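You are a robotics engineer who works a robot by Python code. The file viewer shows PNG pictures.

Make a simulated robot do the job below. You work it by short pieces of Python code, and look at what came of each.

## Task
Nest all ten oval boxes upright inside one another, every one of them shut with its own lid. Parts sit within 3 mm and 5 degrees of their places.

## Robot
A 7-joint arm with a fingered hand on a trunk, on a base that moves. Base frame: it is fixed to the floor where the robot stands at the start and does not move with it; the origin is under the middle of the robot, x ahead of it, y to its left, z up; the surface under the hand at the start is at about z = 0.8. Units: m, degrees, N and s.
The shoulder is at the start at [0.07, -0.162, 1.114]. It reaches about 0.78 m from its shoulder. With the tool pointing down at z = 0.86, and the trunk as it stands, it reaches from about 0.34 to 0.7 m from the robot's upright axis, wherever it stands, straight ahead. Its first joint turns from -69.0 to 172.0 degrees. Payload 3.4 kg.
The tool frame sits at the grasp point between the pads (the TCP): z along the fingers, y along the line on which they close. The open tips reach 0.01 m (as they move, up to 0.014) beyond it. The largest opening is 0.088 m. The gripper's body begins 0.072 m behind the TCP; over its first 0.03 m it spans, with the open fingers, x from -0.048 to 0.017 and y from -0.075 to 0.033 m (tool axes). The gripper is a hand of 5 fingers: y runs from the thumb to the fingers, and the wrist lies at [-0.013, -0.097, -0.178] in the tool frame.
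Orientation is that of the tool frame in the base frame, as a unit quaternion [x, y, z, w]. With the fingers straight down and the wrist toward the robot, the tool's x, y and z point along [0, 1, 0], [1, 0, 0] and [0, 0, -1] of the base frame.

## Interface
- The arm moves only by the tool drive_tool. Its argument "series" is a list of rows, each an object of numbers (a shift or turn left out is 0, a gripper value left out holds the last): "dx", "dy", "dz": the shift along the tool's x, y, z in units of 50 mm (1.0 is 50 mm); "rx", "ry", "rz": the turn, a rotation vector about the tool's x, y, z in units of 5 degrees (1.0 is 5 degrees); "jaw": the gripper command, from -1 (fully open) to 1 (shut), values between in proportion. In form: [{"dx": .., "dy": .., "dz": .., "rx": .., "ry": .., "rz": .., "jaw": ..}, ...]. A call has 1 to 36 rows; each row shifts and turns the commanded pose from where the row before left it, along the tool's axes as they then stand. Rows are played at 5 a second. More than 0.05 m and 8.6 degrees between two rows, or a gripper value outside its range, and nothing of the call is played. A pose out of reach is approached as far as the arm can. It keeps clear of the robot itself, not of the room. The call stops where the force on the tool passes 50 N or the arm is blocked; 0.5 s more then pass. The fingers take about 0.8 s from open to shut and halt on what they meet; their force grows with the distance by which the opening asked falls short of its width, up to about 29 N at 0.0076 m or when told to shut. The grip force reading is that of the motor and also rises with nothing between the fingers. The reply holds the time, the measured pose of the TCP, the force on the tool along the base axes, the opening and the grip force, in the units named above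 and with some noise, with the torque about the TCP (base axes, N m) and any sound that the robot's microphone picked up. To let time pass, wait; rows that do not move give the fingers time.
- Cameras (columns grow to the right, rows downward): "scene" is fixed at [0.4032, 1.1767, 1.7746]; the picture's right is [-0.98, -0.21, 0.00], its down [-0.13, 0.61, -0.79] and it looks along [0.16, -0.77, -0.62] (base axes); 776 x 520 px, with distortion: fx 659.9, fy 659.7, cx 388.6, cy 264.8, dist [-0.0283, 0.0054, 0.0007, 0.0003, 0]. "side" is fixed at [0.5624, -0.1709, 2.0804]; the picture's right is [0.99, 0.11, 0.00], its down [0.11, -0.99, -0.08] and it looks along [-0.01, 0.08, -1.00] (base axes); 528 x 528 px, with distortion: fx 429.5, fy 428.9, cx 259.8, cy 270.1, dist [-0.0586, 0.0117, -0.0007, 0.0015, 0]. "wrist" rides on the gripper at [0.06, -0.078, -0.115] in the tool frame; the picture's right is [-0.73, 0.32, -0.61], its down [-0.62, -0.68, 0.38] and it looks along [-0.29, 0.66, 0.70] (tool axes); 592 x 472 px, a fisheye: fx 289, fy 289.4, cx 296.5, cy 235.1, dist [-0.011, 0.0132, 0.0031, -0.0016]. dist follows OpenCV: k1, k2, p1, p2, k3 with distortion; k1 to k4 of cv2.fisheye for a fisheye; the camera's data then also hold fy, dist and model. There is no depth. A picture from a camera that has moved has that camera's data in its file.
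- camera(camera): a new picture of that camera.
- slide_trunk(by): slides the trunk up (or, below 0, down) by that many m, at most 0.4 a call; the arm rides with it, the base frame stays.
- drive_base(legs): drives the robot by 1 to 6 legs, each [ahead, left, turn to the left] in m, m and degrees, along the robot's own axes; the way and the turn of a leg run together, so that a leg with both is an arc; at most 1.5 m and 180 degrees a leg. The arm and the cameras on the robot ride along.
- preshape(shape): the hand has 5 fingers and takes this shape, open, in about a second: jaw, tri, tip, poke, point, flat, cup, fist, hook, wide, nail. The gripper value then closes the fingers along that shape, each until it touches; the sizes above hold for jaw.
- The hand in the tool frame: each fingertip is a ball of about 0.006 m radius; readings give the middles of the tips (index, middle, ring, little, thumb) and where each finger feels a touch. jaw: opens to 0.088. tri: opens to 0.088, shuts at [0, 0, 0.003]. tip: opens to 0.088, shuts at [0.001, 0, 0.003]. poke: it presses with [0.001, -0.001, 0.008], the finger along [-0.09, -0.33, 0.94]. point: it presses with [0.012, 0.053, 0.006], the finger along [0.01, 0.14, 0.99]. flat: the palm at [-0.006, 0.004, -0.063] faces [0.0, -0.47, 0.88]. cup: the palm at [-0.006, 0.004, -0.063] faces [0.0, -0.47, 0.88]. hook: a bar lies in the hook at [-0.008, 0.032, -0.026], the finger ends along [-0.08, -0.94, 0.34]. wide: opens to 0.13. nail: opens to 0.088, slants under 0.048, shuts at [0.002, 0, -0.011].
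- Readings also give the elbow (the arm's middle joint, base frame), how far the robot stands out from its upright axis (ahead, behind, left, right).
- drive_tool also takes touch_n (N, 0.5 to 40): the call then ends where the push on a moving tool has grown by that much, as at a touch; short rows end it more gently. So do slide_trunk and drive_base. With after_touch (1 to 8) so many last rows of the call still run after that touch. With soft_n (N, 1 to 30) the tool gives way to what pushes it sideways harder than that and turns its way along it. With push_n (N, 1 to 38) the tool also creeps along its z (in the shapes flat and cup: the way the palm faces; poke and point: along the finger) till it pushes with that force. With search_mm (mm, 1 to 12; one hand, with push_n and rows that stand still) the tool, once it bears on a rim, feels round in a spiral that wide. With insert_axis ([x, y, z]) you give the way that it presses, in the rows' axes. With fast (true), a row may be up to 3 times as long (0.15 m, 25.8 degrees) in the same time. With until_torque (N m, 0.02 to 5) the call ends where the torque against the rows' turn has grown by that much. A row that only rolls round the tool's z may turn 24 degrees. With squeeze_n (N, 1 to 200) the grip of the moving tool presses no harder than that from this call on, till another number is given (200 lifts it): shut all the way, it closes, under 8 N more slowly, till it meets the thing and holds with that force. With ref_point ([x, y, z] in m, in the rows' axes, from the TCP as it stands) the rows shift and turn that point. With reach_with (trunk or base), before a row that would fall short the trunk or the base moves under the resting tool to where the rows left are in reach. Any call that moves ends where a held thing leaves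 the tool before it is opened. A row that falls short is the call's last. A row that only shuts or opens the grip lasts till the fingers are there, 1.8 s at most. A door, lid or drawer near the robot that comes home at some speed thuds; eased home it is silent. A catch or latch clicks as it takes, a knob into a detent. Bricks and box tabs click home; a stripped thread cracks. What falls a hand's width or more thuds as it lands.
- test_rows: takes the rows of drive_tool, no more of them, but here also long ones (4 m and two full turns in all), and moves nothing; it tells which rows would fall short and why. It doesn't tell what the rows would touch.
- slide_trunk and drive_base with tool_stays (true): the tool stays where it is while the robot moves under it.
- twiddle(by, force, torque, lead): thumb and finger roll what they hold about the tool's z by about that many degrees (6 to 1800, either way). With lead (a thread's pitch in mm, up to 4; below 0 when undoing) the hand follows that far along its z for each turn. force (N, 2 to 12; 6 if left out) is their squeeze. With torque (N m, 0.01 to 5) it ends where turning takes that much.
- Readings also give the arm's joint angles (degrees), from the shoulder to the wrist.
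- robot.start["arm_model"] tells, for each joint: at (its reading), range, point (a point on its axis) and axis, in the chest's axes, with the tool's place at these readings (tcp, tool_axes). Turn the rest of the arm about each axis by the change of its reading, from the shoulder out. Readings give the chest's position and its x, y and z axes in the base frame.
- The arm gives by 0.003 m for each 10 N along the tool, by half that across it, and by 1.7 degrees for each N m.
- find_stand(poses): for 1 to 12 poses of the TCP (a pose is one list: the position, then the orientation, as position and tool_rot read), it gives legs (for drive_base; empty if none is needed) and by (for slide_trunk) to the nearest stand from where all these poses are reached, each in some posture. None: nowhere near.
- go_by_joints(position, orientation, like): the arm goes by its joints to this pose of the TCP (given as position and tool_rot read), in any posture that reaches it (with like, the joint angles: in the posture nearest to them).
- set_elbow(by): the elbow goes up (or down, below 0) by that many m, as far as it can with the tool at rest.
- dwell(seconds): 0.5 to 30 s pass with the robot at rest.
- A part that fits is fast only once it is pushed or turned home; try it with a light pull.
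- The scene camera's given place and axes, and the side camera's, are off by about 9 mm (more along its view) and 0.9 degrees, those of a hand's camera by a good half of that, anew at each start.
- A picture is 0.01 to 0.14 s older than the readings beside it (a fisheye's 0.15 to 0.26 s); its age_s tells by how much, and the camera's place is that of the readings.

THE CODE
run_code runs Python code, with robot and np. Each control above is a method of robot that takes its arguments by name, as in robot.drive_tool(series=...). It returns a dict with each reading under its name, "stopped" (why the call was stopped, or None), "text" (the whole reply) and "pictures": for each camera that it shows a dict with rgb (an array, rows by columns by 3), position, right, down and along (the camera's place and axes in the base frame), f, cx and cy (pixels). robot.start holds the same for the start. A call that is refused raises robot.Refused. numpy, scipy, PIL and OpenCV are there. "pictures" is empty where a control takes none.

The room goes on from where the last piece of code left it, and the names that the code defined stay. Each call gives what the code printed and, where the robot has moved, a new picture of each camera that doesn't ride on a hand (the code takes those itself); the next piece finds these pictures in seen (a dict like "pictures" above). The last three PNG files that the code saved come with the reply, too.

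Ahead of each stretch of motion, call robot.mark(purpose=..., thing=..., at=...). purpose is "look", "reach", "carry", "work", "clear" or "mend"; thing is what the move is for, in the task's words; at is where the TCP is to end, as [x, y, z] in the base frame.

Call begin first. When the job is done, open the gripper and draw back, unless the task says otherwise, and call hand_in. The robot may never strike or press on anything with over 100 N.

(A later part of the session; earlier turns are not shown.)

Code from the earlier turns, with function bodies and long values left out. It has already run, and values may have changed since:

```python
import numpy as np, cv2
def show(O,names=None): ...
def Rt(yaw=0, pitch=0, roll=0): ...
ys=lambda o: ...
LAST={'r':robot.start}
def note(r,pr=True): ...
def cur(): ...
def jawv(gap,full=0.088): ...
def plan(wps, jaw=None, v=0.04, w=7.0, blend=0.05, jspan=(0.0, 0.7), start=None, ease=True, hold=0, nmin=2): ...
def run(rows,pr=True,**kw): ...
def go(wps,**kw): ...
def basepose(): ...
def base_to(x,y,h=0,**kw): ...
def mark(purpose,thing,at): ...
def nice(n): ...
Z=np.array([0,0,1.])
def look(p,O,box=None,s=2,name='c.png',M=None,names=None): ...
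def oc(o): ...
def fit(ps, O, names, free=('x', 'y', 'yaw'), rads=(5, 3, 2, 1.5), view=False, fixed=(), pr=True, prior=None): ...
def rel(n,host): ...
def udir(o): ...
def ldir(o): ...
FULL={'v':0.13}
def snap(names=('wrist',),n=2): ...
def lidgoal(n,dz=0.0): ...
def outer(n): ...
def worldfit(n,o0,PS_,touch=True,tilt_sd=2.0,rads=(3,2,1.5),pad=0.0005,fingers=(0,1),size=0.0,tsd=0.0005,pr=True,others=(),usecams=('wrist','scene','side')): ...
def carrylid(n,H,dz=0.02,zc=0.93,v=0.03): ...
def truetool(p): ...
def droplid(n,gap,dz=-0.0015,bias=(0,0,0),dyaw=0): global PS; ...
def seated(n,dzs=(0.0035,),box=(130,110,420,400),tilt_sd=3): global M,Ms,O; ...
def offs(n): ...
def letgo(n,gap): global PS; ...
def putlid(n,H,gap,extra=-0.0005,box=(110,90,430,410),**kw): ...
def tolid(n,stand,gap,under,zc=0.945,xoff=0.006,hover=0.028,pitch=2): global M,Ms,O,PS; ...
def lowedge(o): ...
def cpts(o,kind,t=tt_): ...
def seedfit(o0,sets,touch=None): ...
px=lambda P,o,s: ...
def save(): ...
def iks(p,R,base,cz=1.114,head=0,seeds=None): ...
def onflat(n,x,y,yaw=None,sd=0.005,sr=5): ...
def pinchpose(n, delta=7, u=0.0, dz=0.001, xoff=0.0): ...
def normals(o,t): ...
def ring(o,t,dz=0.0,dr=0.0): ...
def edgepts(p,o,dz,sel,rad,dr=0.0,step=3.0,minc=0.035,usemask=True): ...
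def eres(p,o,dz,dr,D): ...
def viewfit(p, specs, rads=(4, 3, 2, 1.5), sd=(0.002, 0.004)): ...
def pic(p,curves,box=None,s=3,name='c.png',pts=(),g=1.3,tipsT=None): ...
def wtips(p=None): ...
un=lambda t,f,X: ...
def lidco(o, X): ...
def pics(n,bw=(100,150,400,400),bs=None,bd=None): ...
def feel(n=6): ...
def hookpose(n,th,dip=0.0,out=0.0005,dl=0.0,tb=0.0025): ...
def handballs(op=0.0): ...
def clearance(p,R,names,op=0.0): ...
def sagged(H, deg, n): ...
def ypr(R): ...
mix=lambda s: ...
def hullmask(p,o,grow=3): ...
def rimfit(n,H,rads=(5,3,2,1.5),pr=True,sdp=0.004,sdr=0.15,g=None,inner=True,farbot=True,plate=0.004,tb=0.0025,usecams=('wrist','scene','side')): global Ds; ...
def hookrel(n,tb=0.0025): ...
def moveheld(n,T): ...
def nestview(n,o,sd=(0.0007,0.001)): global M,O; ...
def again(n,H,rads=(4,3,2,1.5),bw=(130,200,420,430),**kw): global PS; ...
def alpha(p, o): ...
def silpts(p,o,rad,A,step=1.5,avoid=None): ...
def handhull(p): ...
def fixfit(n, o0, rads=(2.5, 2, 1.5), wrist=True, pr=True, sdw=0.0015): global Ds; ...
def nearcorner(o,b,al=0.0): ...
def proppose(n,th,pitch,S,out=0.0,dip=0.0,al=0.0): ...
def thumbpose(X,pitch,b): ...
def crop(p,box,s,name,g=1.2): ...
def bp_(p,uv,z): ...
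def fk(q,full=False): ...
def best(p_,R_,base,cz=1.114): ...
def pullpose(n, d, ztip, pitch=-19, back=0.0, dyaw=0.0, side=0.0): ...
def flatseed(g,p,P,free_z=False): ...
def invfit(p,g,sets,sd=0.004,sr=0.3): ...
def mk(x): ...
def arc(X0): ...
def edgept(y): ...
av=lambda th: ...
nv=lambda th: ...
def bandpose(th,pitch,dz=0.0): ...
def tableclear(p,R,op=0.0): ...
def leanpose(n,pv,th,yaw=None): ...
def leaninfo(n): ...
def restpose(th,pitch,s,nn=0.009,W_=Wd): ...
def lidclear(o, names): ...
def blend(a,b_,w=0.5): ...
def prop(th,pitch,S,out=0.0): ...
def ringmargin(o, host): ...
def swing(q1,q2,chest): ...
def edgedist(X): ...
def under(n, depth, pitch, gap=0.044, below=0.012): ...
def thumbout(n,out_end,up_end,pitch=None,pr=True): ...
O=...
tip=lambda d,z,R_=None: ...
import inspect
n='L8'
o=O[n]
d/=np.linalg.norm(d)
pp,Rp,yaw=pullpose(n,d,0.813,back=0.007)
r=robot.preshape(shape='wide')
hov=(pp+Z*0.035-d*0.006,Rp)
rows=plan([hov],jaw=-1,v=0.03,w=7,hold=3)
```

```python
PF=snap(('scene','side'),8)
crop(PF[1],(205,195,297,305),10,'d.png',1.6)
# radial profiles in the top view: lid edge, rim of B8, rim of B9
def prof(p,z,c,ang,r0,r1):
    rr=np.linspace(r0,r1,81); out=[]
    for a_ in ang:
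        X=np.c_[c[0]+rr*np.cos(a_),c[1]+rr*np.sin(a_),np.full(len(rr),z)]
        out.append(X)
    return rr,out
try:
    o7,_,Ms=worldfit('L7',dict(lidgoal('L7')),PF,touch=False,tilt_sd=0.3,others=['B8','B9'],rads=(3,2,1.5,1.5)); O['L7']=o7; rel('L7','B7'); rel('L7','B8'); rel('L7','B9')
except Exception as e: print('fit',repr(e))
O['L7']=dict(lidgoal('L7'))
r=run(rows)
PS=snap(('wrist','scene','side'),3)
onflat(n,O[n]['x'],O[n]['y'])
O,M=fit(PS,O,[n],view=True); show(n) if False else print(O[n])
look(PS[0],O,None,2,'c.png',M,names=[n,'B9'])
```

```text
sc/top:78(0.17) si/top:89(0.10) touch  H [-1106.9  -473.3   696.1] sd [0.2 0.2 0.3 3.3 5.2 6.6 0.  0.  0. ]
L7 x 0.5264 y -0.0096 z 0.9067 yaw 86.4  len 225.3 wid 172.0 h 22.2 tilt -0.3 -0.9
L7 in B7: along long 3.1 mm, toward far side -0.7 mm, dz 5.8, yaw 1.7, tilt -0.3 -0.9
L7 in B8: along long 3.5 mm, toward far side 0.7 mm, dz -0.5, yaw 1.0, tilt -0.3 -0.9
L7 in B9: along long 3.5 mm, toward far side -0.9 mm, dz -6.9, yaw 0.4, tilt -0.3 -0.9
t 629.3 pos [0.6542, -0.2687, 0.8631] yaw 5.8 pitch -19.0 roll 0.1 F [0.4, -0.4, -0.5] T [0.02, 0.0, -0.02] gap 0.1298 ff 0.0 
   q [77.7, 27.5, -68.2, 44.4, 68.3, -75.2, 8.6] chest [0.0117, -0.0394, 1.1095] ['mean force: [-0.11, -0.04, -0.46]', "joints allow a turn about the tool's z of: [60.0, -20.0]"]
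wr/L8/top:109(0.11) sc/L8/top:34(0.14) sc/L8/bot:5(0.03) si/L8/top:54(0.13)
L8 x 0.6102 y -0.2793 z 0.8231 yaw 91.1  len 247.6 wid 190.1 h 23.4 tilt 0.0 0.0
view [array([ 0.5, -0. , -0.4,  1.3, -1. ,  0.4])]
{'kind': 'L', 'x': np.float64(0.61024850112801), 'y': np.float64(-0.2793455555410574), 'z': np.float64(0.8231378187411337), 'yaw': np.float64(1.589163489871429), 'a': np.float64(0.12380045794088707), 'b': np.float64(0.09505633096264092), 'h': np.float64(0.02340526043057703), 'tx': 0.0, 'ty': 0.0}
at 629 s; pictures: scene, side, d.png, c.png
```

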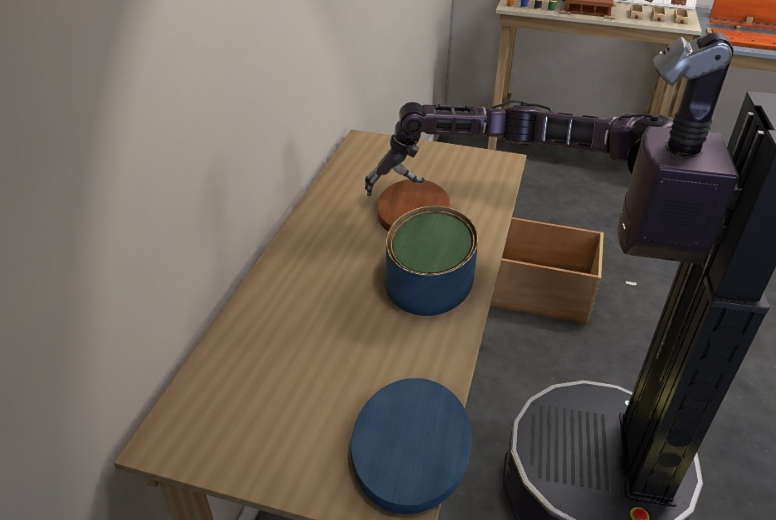

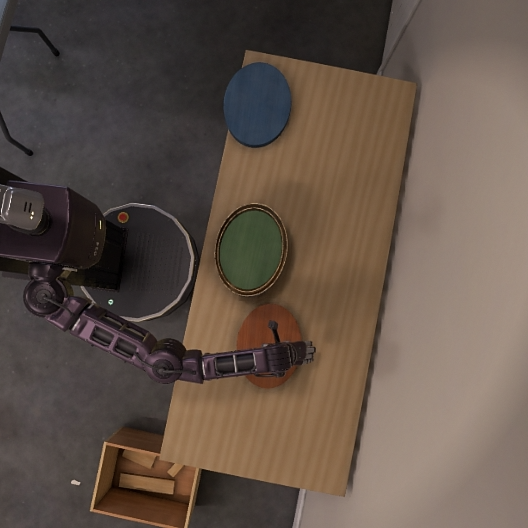

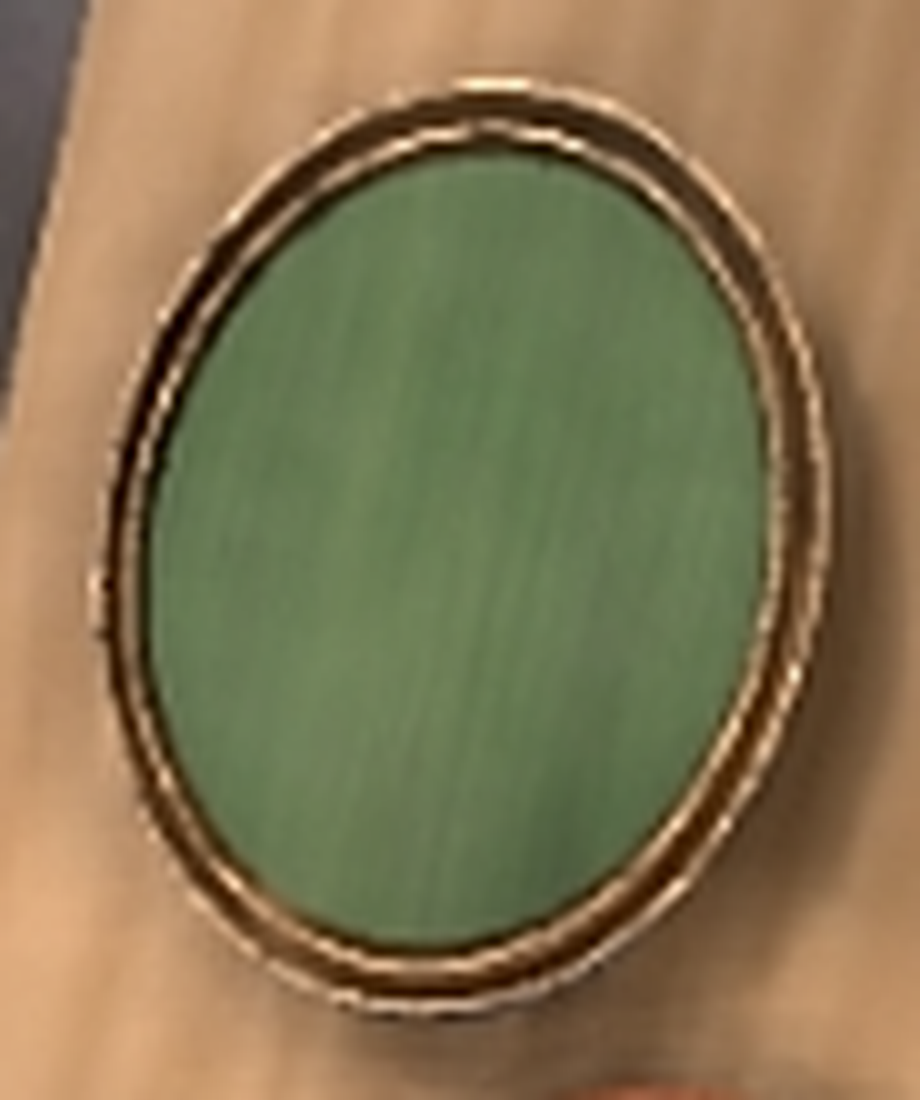

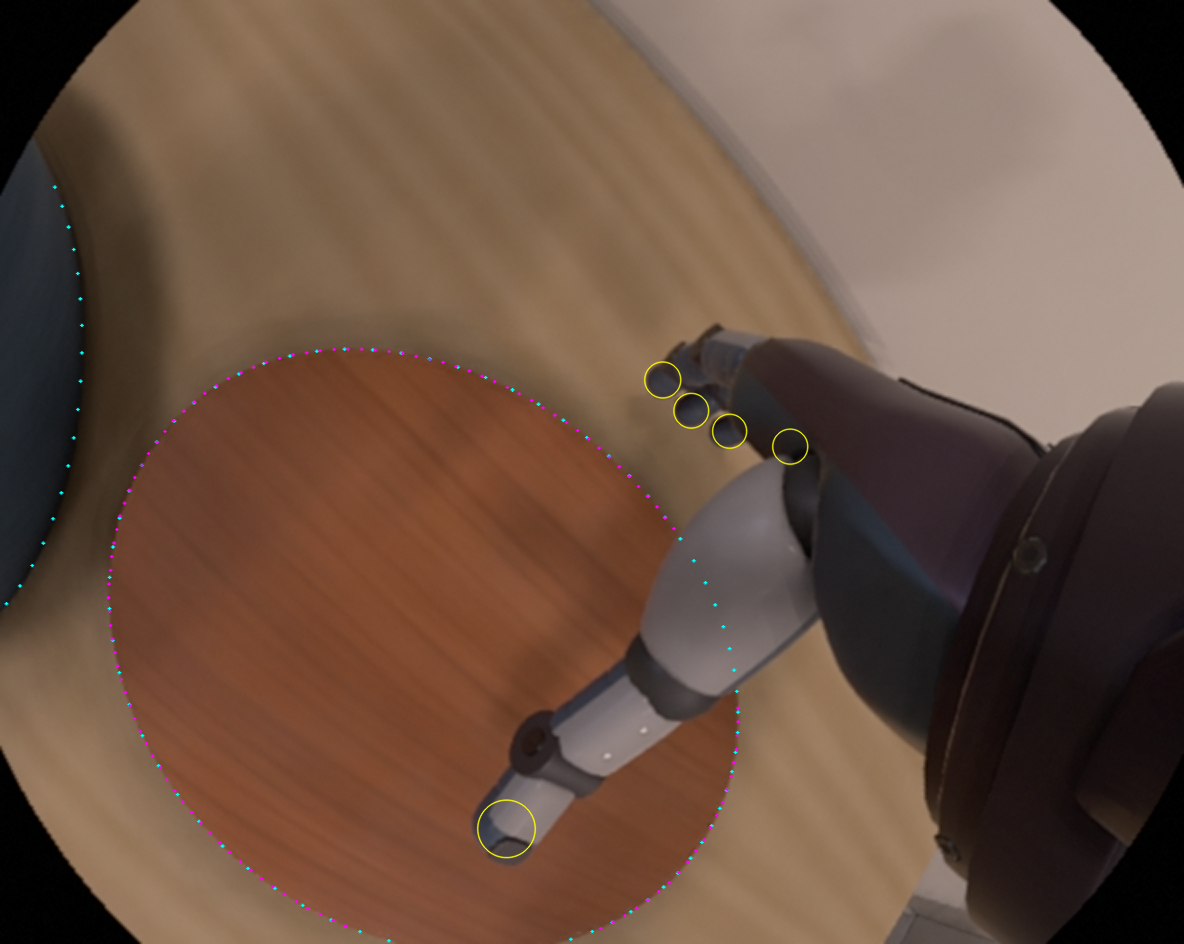

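```python
off=truetool(PS[0])[0]-cur()[0]; print('off',off)
pp,Rp,yaw=pullpose(n,d,0.813,back=0.007)
r=go([(pp-off,Rp)],v=0.012,touch_n=4)
if not r['stopped']:
    mark('work',nice(n),pp-off+d*0.18)
    r=go([(pp-off+d*0.048,Rp)],v=0.010,hold=3)
PS=snap(('wrist','scene','side'),3)
X=oc(O[n])+d*0.041
onflat(n,X[0],X[1])
O,M=fit(PS,O,[n],view=True); print(edgedist(oc(O[n]))-O[n]['b'])
look(PS[0],O,None,2,'c.png',M,names=[n,'B9'])
```

```text
off [0.00031855 0.00039903 0.00071295]
t 631.3 pos [0.6449, -0.271, 0.8236] yaw 4.6 pitch -19.1 roll -0.2 F [0.2, 0.2, -0.2] T [0.01, -0.03, 0.0] gap 0.1298 ff 0.1 
   q [73.2, 28.5, -68.3, 46.7, 66.3, -71.8, 11.2] chest [0.0116, -0.0394, 1.1095] ["joints allow a turn about the tool's z of: [60.0, -20.0]"]
t 633.1 pos [0.6002, -0.2718, 0.8258] yaw 5.3 pitch -19.0 roll 0.1 F [-0.1, -1.0, -0.6] T [0.02, -0.01, 0.06] gap 0.1298 ff 0.0 
   q [71.4, 40.2, -73.0, 69.5, 68.2, -72.7, 22.9] chest [0.0114, -0.0395, 1.1092] ['mean force: [-0.1, 0.22, -0.31]', "joints allow a turn about the tool's z of: [70.0, -50.0]"]
wr/L8/top:94(0.12) sc/L8/top:17(0.11) si/L8/top:67(0.09)
L8 x 0.5728 y -0.2829 z 0.8231 yaw 92.5  len 247.6 wid 190.1 h 23.4 tilt 0.0 0.0
view [array([ 0.4, -0. , -1.2,  0.6, -0.3,  0.3])]
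0.11841636296712994
at 633 s; pictures: scene, side, c.png
```

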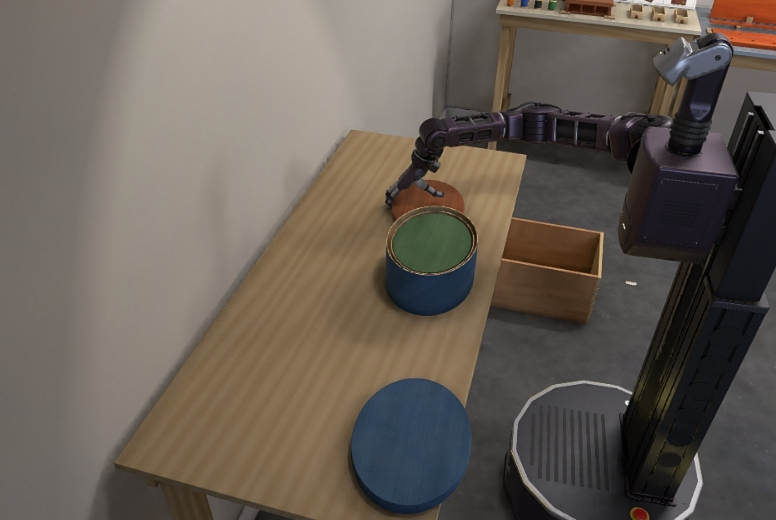

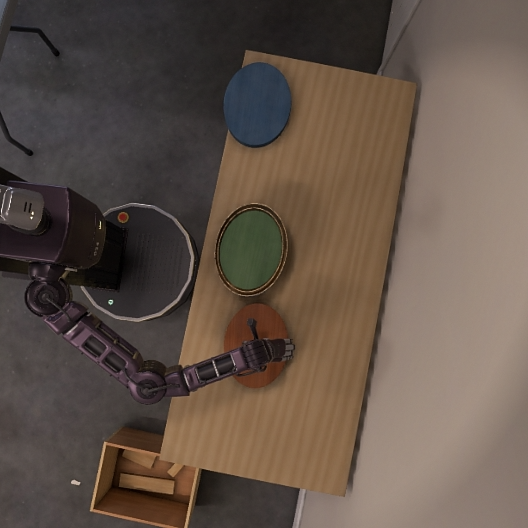

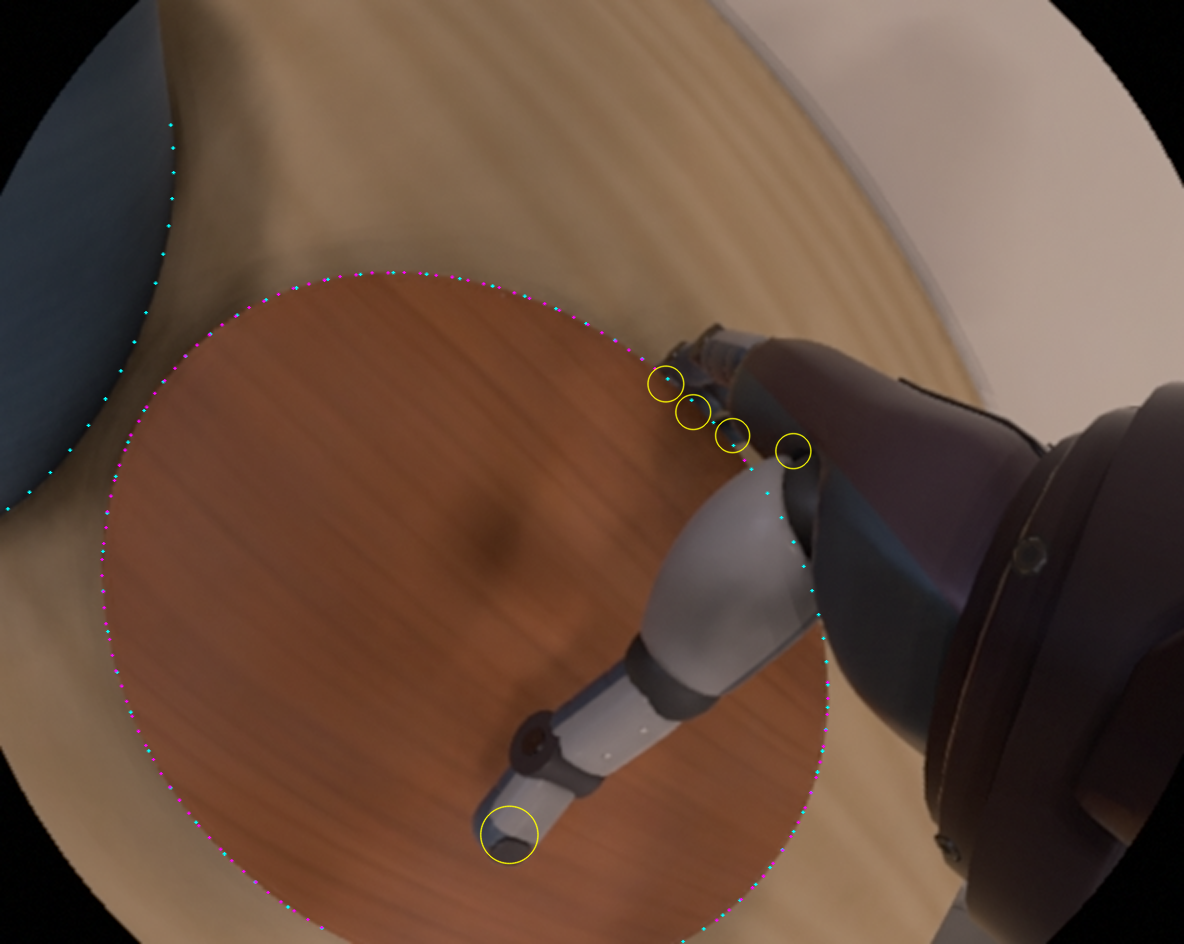

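```python
p0=cur()[0]
r=robot.drive_base(legs=[[-0.143,-0.011,0]],touch_n=12); note(r)
PS=snap(('wrist','scene','side'),3)
X=oc(O[n])+cur()[0]-p0
onflat(n,X[0],X[1])
O,M=fit(PS,O,[n],view=True); print('overhang',O[n]['b']-edgedist(oc(O[n])), basepose())
look(PS[0],O,None,2,'c.png',M,names=[n,'B9'])
```

```text
t 638.4 pos [0.4572, -0.2794, 0.8267] yaw 5.4 pitch -18.9 roll 0.1 F [-0.7, 0.1, -1.6] T [-0.01, -0.03, -0.02] gap 0.1298 ff 0.0 
   q [71.5, 40.1, -73.0, 69.4, 68.2, -72.7, 22.9] chest [-0.1337, -0.0494, 1.1087] 
wr/L8/top:91(0.09) sc/L8/top:30(0.14) sc/L8/bot:14(0.10) si/L8/top:49(0.07)
L8 x 0.4307 y -0.2979 z 0.8231 yaw 95.7  len 247.6 wid 190.1 h 23.4 tilt 0.0 0.0
view [array([-0.6,  0.2,  0.1,  0.9, -1.9,  1.1])]
overhang 0.022055093019472394 (array([-0.1337, -0.0494]), np.float64(-0.12032096010586951))
at 638 s; pictures: scene, side, c.png
```

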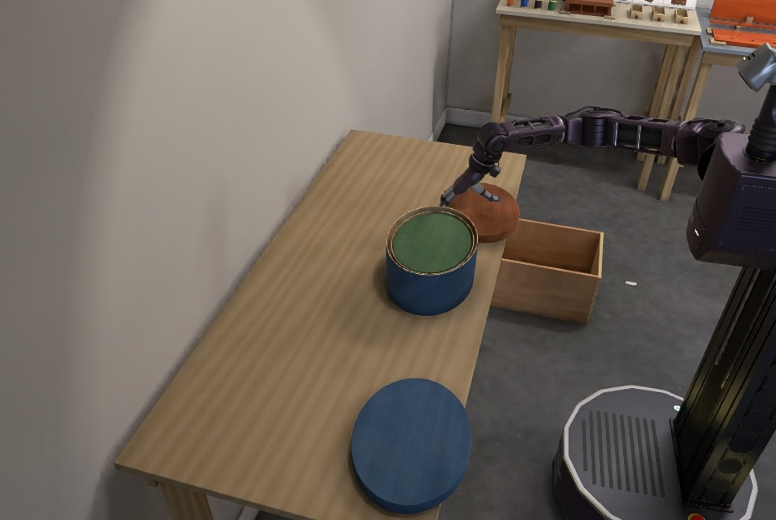

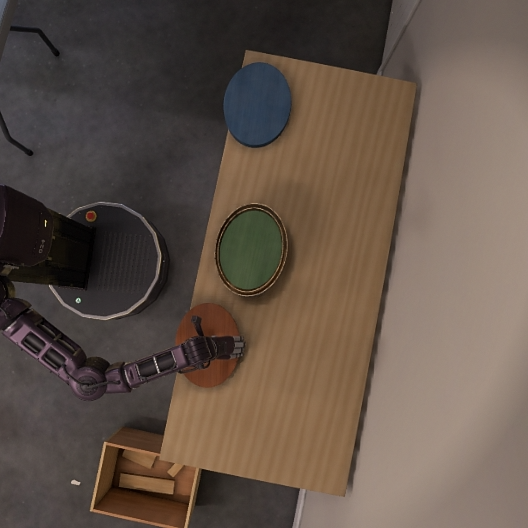

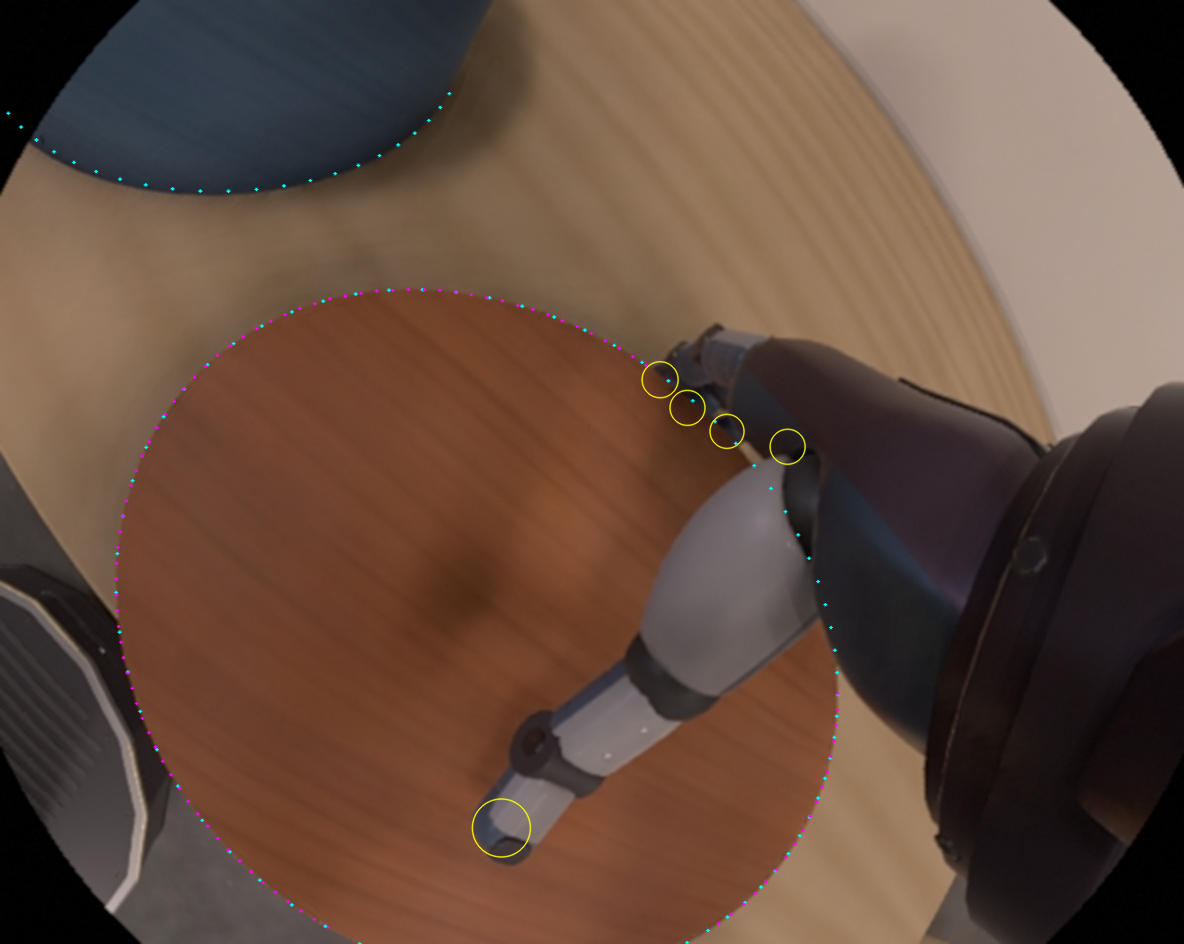

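```python
p,R=cur(); d2=np.array([-1,0.0,0])
r=go([(p+d2*0.0125,R)],v=0.006)
p1,_=cur()
X=oc(O[n])+d2*0.0125; O[n]=dict(O[n],x=X[0],y=X[1])
pre=under(n,-0.024,100)
mark('reach',nice(n),pre[0])
r=go([(p1-d2*0.003+Z*0.022,R),(p1+d2*0.02+Z*0.10,Rt(5.5,12))],v=0.03,w=7,blend=0.02)
r=robot.preshape(shape='tri'); note(r); FULL['v']=0.088
PS=snap(('wrist','scene','side'),3)
onflat(n,O[n]['x'],O[n]['y'])
O,M=fit(PS,O,[n],view=True); print('overhang',O[n]['b']-edgedist(oc(O[n])), edgedist(oc(O[n])-udir(O[n])*O[n]['b']))
pre=under(n,-0.024,100); print(pre[0],cur()[0])
p,R=cur(); yw=ys(O[n]); dz=0.066
W=[(np.array([0.36,pre[0][1]+0.01,0.935]),Rt(yw,60)),(pre[0]+Z*dz,pre[1])]
rows=plan(W,jaw=jawv(0.044),v=0.03,w=7,blend=0.05)
print(len(rows)); print(robot.test_rows(series=rows)['text'])
look(PS[0],O,None,2,'c.png',M,names=[n,'B9'])
```

```text
t 639.5 pos [0.4458, -0.2799, 0.8255] yaw 5.4 pitch -18.9 roll 0.1 F [1.4, -0.4, 0.7] T [0.01, -0.02, 0.0] gap 0.1298 ff 0.1 
   q [72.5, 43.0, -76.2, 74.5, 69.4, -71.8, 26.1] chest [-0.1321, -0.0503, 1.1082] ['touch: [-, [-0.0097, 0.0655, -0.0091], -, -, -]', "joints allow a turn about the tool's z of: [80.0, -50.0]"]
t 641.4 pos [0.4246, -0.2803, 0.9269] yaw 5.5 pitch 12.2 roll 0.2 F [0.4, 0.0, -0.2] T [0.0, 0.02, 0.02] gap 0.1298 ff 0.0 
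   q [74.1, 63.5, -75.3, 111.4, 47.5, -57.6, 51.2] chest [-0.1325, -0.0504, 1.1082] ["joints allow a turn about the tool's z of: [30.0, -100.0]"]
t 642.3 pos [0.4247, -0.28, 0.9271] yaw 5.5 pitch 12.1 roll 0.3 F [0.8, 1.3, 0.1] T [-0.06, 0.01, -0.02] gap 0.0812 ff 0.0 
   q [74.1, 63.4, -75.3, 111.3, 47.5, -57.6, 51.2] chest [-0.1326, -0.0505, 1.1082] 
wr/L8/top:73(0.06) wr/L8/bot:7(0.08) sc/L8/top:49(0.07) sc/L8/bot:13(0.11) si/L8/top:42(0.08)
L8 x 0.4193 y -0.2990 z 0.8231 yaw 95.5  len 247.6 wid 190.1 h 23.4 tilt 0.0 0.0
view [array([ 0.2,  1.1, -1. , -1.1, -0.2,  0.3])]
overhang 0.03333077103959828 -0.031864301838944564
[ 0.29262544 -0.31129403  0.81675585] [ 0.4247 -0.28    0.9271]
14
every row is in reach
fingertips at the last pose, as now bent (base frame): [[0.286, -0.304, 0.931], [0.288, -0.319, 0.933], [0.252, -0.336, 0.868], [0.248, -0.345, 0.866], [0.303, -0.31, 0.832]]
at 642 s; pictures: scene, side, c.png
```

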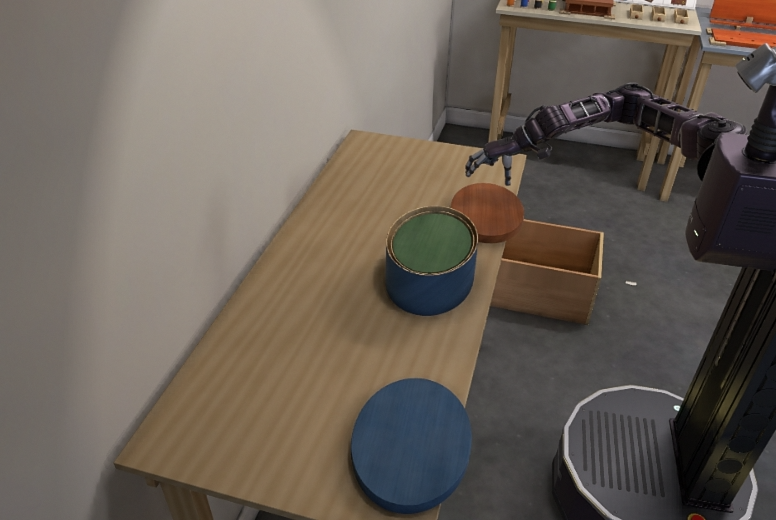

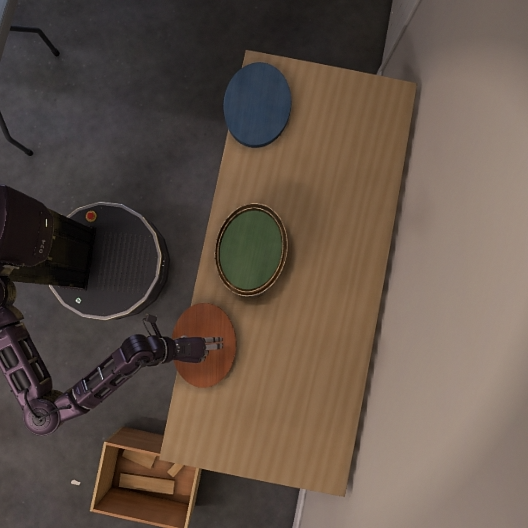

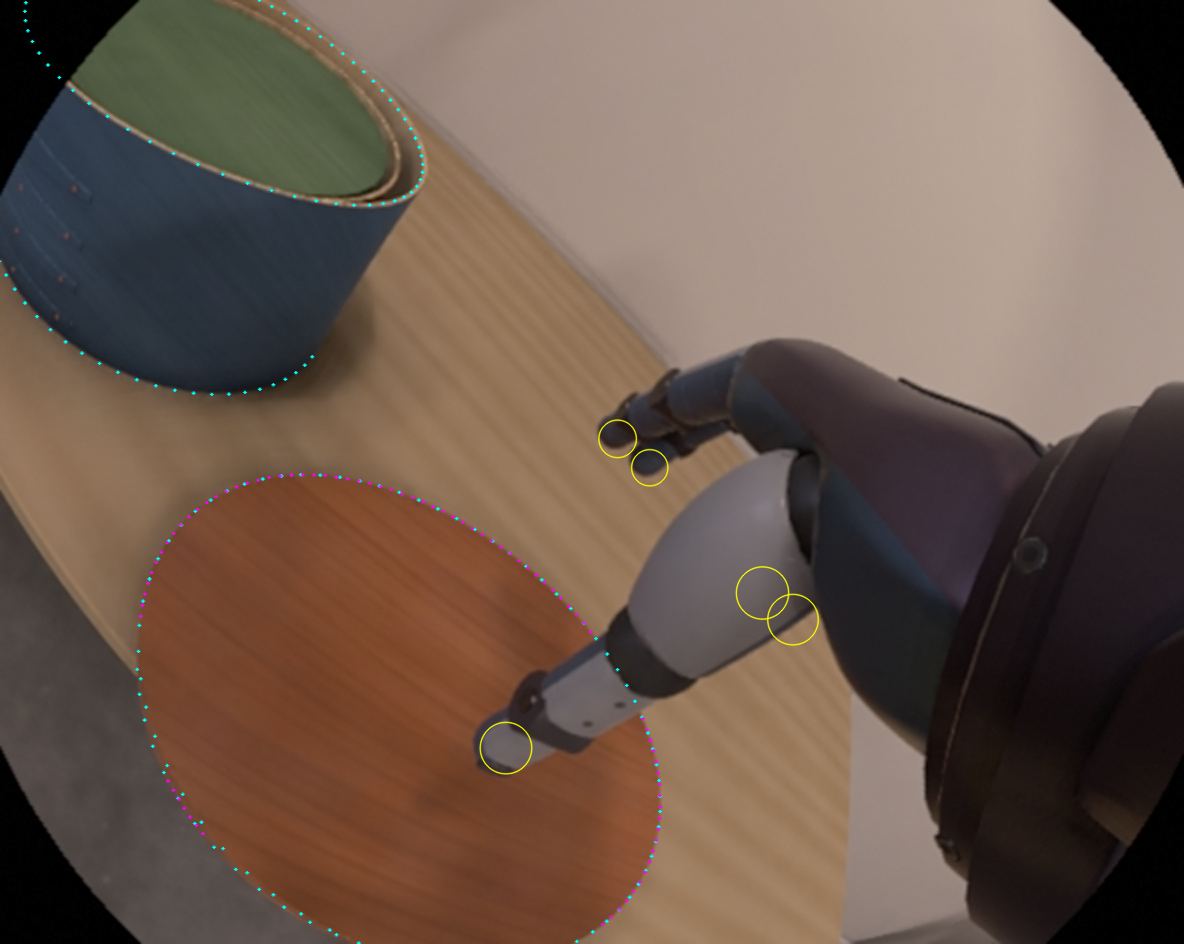

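```python
r=run(rows)
r=robot.slide_trunk(by=round(float(pre[0][2]-cur()[0][2]),4),touch_n=6); note(r)
PS=snap(('wrist','scene','side'),3)
O,M=fit(PS,O,[n],view=True); off=truetool(PS[0])[0]-cur()[0]; print('off',off)
o=O[n]; X=wtips(); print('thumb: inside near edge',(X[4]-oc(o))@udir(o)+o['b'],'along',(X[4]-oc(o))@ldir(o),'below band',o['z']-o['h']-X[4][2])
look(PS[0],O,None,2,'c.png',M,names=[n,'B9'])
```

```text
t 646.3 pos [0.2937, -0.3123, 0.8828] yaw -176.5 pitch 80.2 roll -177.9 F [-0.4, -0.6, 0.6] T [0.0, 0.01, 0.01] gap 0.0438 ff 0.0 
   q [-2.6, 52.6, -42.0, 96.1, -120.8, -80.7, 154.9] chest [-0.1329, -0.0493, 1.1087] ["joints allow a turn about the tool's z of: [40.0, -120.0]"]
t 650.9 pos [0.2932, -0.3105, 0.8159] yaw -176.1 pitch 80.2 roll -178.2 F [0.1, -0.3, -0.8] T [0.05, 0.01, 0.02] gap 0.0438 ff 0.0 
   q [-3.0, 52.2, -41.4, 95.8, -121.3, -80.6, 155.2] chest [-0.1331, -0.0494, 1.045] 
wr/L8/top:59(0.47) wr/L8/bot:51(0.23) sc/L8/top:50(0.10) sc/L8/bot:15(0.07) si/L8/top:49(0.10)
L8 x 0.4190 y -0.2993 z 0.8231 yaw 95.7  len 247.6 wid 190.1 h 23.4 tilt 0.0 0.0
view [array([-1. , -0.7,  1.4, -1.4, -0.9,  0.5])]
off [0.00192899 0.00041161 0.00102933]
thumb: inside near edge -0.02144362359575816 along 0.00121024531634898 below band 0.010172162383102257
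at 651 s; pictures: scene, side, c.png
```

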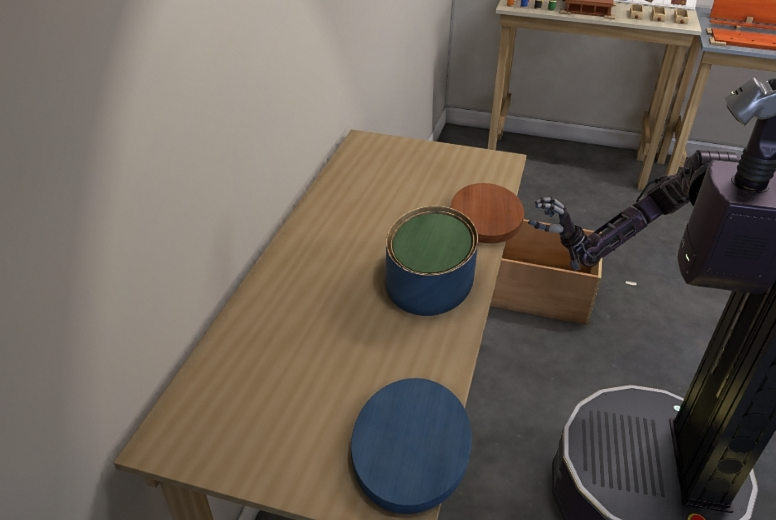

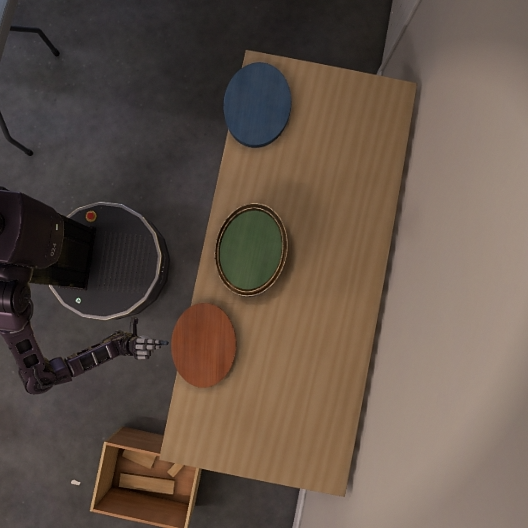

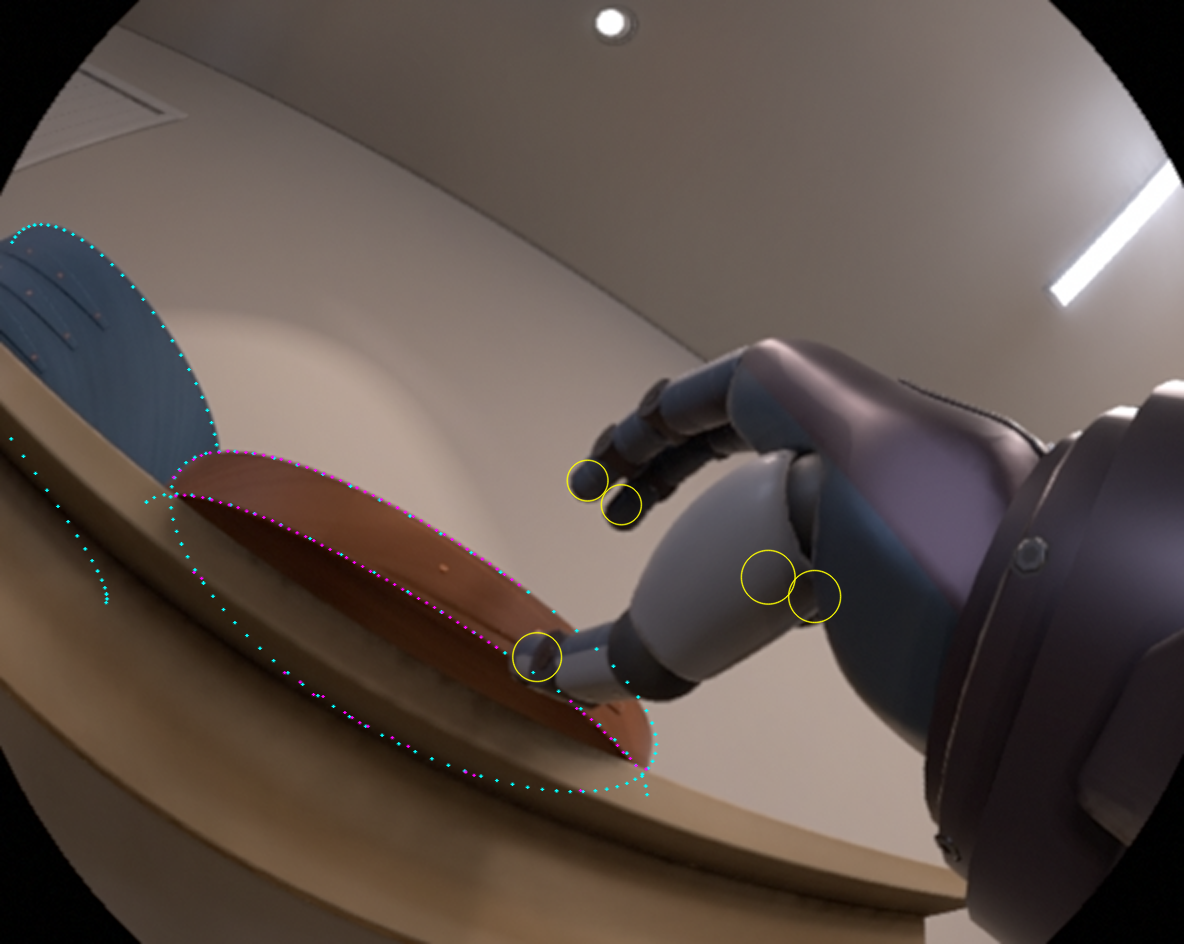

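```python
import linecache
ks=[k for k in linecache.cache if k.startswith('code')]
ks=sorted(ks,key=lambda k:int(k[4:])); print(ks[-20:])
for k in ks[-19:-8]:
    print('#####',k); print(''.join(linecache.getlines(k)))
```

```text
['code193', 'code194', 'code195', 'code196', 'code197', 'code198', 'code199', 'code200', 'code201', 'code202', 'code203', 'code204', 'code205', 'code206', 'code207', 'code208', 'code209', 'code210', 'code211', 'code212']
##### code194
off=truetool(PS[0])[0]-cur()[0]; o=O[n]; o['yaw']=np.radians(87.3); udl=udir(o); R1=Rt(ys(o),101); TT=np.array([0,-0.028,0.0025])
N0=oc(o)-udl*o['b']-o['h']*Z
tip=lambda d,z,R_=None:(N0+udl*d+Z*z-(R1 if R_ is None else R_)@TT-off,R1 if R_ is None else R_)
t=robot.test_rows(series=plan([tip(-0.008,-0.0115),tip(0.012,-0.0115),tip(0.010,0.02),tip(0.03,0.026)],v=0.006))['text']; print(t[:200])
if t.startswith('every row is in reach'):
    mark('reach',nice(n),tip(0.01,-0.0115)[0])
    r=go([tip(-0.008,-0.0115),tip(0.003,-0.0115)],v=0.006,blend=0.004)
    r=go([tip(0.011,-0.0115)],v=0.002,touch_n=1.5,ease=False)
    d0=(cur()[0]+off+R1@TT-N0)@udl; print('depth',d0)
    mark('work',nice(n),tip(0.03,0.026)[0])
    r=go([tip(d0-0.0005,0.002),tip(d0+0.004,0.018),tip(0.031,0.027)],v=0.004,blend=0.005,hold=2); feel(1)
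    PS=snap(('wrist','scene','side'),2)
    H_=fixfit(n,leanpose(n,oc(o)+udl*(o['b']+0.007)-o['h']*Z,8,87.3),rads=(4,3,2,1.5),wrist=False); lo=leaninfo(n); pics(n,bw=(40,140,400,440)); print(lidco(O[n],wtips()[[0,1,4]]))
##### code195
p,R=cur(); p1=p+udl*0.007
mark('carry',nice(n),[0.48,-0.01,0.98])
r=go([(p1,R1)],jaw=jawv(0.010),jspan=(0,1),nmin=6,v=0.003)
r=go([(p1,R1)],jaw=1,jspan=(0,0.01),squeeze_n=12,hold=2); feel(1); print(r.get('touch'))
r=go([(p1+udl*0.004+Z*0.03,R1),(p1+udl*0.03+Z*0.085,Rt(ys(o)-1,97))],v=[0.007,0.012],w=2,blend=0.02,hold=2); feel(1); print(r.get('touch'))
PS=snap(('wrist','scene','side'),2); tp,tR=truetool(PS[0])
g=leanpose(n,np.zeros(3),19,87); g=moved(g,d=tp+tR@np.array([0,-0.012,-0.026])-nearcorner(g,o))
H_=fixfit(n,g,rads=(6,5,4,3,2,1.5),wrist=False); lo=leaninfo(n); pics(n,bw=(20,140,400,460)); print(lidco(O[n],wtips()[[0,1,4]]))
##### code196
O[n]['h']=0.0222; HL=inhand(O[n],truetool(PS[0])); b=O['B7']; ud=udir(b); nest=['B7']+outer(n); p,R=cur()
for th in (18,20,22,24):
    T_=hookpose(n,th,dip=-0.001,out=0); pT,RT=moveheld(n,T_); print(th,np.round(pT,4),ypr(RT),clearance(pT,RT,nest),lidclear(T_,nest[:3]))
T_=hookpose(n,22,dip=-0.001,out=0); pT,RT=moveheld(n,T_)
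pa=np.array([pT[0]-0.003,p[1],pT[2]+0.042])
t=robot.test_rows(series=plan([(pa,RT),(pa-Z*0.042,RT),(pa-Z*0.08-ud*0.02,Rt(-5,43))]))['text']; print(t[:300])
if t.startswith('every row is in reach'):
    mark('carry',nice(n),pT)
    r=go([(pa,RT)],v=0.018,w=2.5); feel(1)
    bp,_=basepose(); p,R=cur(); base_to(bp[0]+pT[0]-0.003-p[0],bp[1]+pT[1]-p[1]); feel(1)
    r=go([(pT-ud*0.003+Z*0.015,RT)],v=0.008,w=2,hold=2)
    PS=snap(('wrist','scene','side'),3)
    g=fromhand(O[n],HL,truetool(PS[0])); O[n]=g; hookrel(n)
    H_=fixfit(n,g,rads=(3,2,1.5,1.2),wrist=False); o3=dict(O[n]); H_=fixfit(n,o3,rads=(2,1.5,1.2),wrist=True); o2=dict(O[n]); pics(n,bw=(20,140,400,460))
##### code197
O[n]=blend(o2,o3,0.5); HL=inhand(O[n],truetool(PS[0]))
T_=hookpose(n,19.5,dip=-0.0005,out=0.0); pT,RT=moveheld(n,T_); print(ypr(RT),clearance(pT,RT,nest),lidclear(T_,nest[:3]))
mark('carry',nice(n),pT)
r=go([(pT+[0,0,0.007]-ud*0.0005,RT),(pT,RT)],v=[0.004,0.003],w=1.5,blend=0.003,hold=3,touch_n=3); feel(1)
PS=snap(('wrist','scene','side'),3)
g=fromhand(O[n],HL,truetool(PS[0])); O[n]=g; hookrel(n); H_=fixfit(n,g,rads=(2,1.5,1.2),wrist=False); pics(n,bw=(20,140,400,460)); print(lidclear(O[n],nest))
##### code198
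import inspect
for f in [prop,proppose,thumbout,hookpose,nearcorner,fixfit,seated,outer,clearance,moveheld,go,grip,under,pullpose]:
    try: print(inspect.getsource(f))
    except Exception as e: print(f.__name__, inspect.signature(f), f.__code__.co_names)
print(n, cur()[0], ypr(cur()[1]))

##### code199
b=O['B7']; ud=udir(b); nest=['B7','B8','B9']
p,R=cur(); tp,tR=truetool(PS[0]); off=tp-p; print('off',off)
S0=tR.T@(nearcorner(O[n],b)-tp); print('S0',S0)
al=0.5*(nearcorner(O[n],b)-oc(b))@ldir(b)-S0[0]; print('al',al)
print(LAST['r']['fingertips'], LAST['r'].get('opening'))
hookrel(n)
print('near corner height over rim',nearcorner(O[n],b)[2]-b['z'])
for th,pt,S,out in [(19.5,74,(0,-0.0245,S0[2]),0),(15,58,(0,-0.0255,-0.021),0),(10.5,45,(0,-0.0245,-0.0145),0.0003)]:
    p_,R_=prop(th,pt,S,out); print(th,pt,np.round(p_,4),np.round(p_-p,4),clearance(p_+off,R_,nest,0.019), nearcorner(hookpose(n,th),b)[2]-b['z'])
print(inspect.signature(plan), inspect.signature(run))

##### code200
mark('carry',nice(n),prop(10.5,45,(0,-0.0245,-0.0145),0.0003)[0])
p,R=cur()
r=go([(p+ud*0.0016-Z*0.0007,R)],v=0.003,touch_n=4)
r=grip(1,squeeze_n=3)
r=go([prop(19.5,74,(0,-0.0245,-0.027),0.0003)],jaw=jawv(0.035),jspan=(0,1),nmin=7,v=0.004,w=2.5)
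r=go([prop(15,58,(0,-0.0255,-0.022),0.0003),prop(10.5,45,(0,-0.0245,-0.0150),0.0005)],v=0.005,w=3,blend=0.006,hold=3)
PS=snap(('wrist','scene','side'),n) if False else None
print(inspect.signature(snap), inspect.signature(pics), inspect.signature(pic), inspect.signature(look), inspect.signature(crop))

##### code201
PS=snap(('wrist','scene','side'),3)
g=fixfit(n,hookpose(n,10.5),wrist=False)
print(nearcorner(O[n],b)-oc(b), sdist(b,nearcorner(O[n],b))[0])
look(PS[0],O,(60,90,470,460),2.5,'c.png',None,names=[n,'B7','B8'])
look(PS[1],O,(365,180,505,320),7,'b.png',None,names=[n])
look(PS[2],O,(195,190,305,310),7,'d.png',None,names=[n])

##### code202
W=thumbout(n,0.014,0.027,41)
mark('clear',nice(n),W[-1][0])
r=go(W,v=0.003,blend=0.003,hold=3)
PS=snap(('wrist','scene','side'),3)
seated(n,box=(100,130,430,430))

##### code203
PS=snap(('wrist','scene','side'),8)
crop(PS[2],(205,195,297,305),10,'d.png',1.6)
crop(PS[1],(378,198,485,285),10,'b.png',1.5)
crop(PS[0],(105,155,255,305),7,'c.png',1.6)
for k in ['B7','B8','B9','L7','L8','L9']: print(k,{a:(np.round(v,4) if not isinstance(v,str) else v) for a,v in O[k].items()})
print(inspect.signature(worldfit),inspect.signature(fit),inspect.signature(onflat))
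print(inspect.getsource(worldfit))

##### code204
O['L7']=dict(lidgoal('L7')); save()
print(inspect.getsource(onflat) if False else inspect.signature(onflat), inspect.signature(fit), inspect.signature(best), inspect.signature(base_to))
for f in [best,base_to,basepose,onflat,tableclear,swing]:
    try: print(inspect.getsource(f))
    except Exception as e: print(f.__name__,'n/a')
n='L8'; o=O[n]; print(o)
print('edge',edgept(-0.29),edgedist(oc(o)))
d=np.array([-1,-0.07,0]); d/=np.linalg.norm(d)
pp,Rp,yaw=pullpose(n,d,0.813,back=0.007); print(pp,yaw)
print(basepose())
at 651 s; pictures: none, as the robot has not moved
```

```python
off=np.array([0.0012,0.0004,0.0008]); o=dict(O[n]); udl=udir(o); R1=Rt(ys(o),101); TT=np.array([0,-0.028,0.0025])
N0=oc(o)-udl*o['b']-o['h']*Z
tip=lambda d,z,R_=None:(N0+udl*d+Z*z-(R1 if R_ is None else R_)@TT-off,R1 if R_ is None else R_)
t=robot.test_rows(series=plan([tip(-0.008,-0.0115),tip(0.015,-0.0115),tip(0.015,0.02),tip(0.032,0.028)],v=0.006))['text']; print(t[:200])
if t.startswith('every row is in reach'):
    mark('reach',nice(n),tip(0.015,-0.0115)[0])
    r=go([tip(-0.008,-0.0115),tip(0.014,-0.0115)],v=0.006,blend=0.004)
    d0=(cur()[0]+off+R1@TT-N0)@udl; print('depth',d0)
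    mark('work',nice(n),tip(0.032,0.028)[0])
    r=go([tip(0.0145,0.002),tip(0.018,0.019),tip(0.032,0.028)],v=0.004,blend=0.005,hold=2); feel(1)
    PS=snap(('wrist','scene','side'),2)
    H_=fixfit(n,leanpose(n,oc(o)+udl*(o['b']+0.007)-o['h']*Z,8,np.degrees(o['yaw'])),rads=(4,3,2,1.5),wrist=False); lo=leaninfo(n); pics(n,bw=(40,140,400,440)); print(lidco(O[n],wtips()[[0,1,4]]))
```

```text
every row is in reach
fingertips at the last pose, as now bent (base frame): [[0.345, -0.3, 0.882], [0.345, -0.314, 0.882], [0.305, -0.332, 0.839], [0.3, -0.343, 0.837], [0.355, -0.306, 0.827]]
t 652.8 pos [0.3291, -0.3094, 0.8151] yaw -174.9 pitch 78.7 roll -179.6 F [0.4, -0.6, 0.1] T [0.01, 0.03, 0.04] gap 0.0438 ff 0.0 
   q [0.5, 45.3, -35.2, 89.0, -126.5, -74.8, 161.2] chest [-0.1333, -0.0497, 1.0434] ["joints allow a turn about the tool's z of: [30.0, -180.0]"]
depth 0.01362423911836517
t 655.8 pos [0.3482, -0.3069, 0.8538] yaw -174.8 pitch 78.9 roll -179.5 F [0.3, 0.0, 0.1] T [0.0, -0.04, 0.0] gap 0.0442 ff 0.0 
   q [2.6, 47.5, -33.4, 95.2, -122.6, -68.6, 157.8] chest [-0.1332, -0.0497, 1.0434] ['mean force: [-0.02, 0.53, -0.71]', 'touch: [-, -, -, -, [0.0013, -0.0281, -0.0266]]', "joints allow a turn about the tool's z of: [50.0, -180.0]"]
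0 no touch [ 6.8 28.3  4.4]
1 no touch [-5.9 28.4  2.9]
thumb tip [ -0.5 -29.3   1.9] contact [  1.3 -28.1 -26.6] normal toward tip side -88 deg
sc/-0:45(0.10) sc/-23:15(0.12) si/-0:111(0.06) wrist shift [0. 0. 0.]
L8: tilt far 6.8, side 1.7; yaw to box 10.9; far inner corner: out -82.7, up -108.3, along -276.3; centre along -293.6
L8 tilt 6.8 side 1.7; foot u 152.9 l -509.7 z -1.1; near inner corner u -28.7 z 21.7, in tool [ -0.3 -27.4 -26.3]
[[ 6.6 18.3 62.5]
 [-6.1 16.7 62.1]
 [-0.5 27.   6.9]]
at 656 s; pictures: scene, side, c.png, b.png, a.png
```

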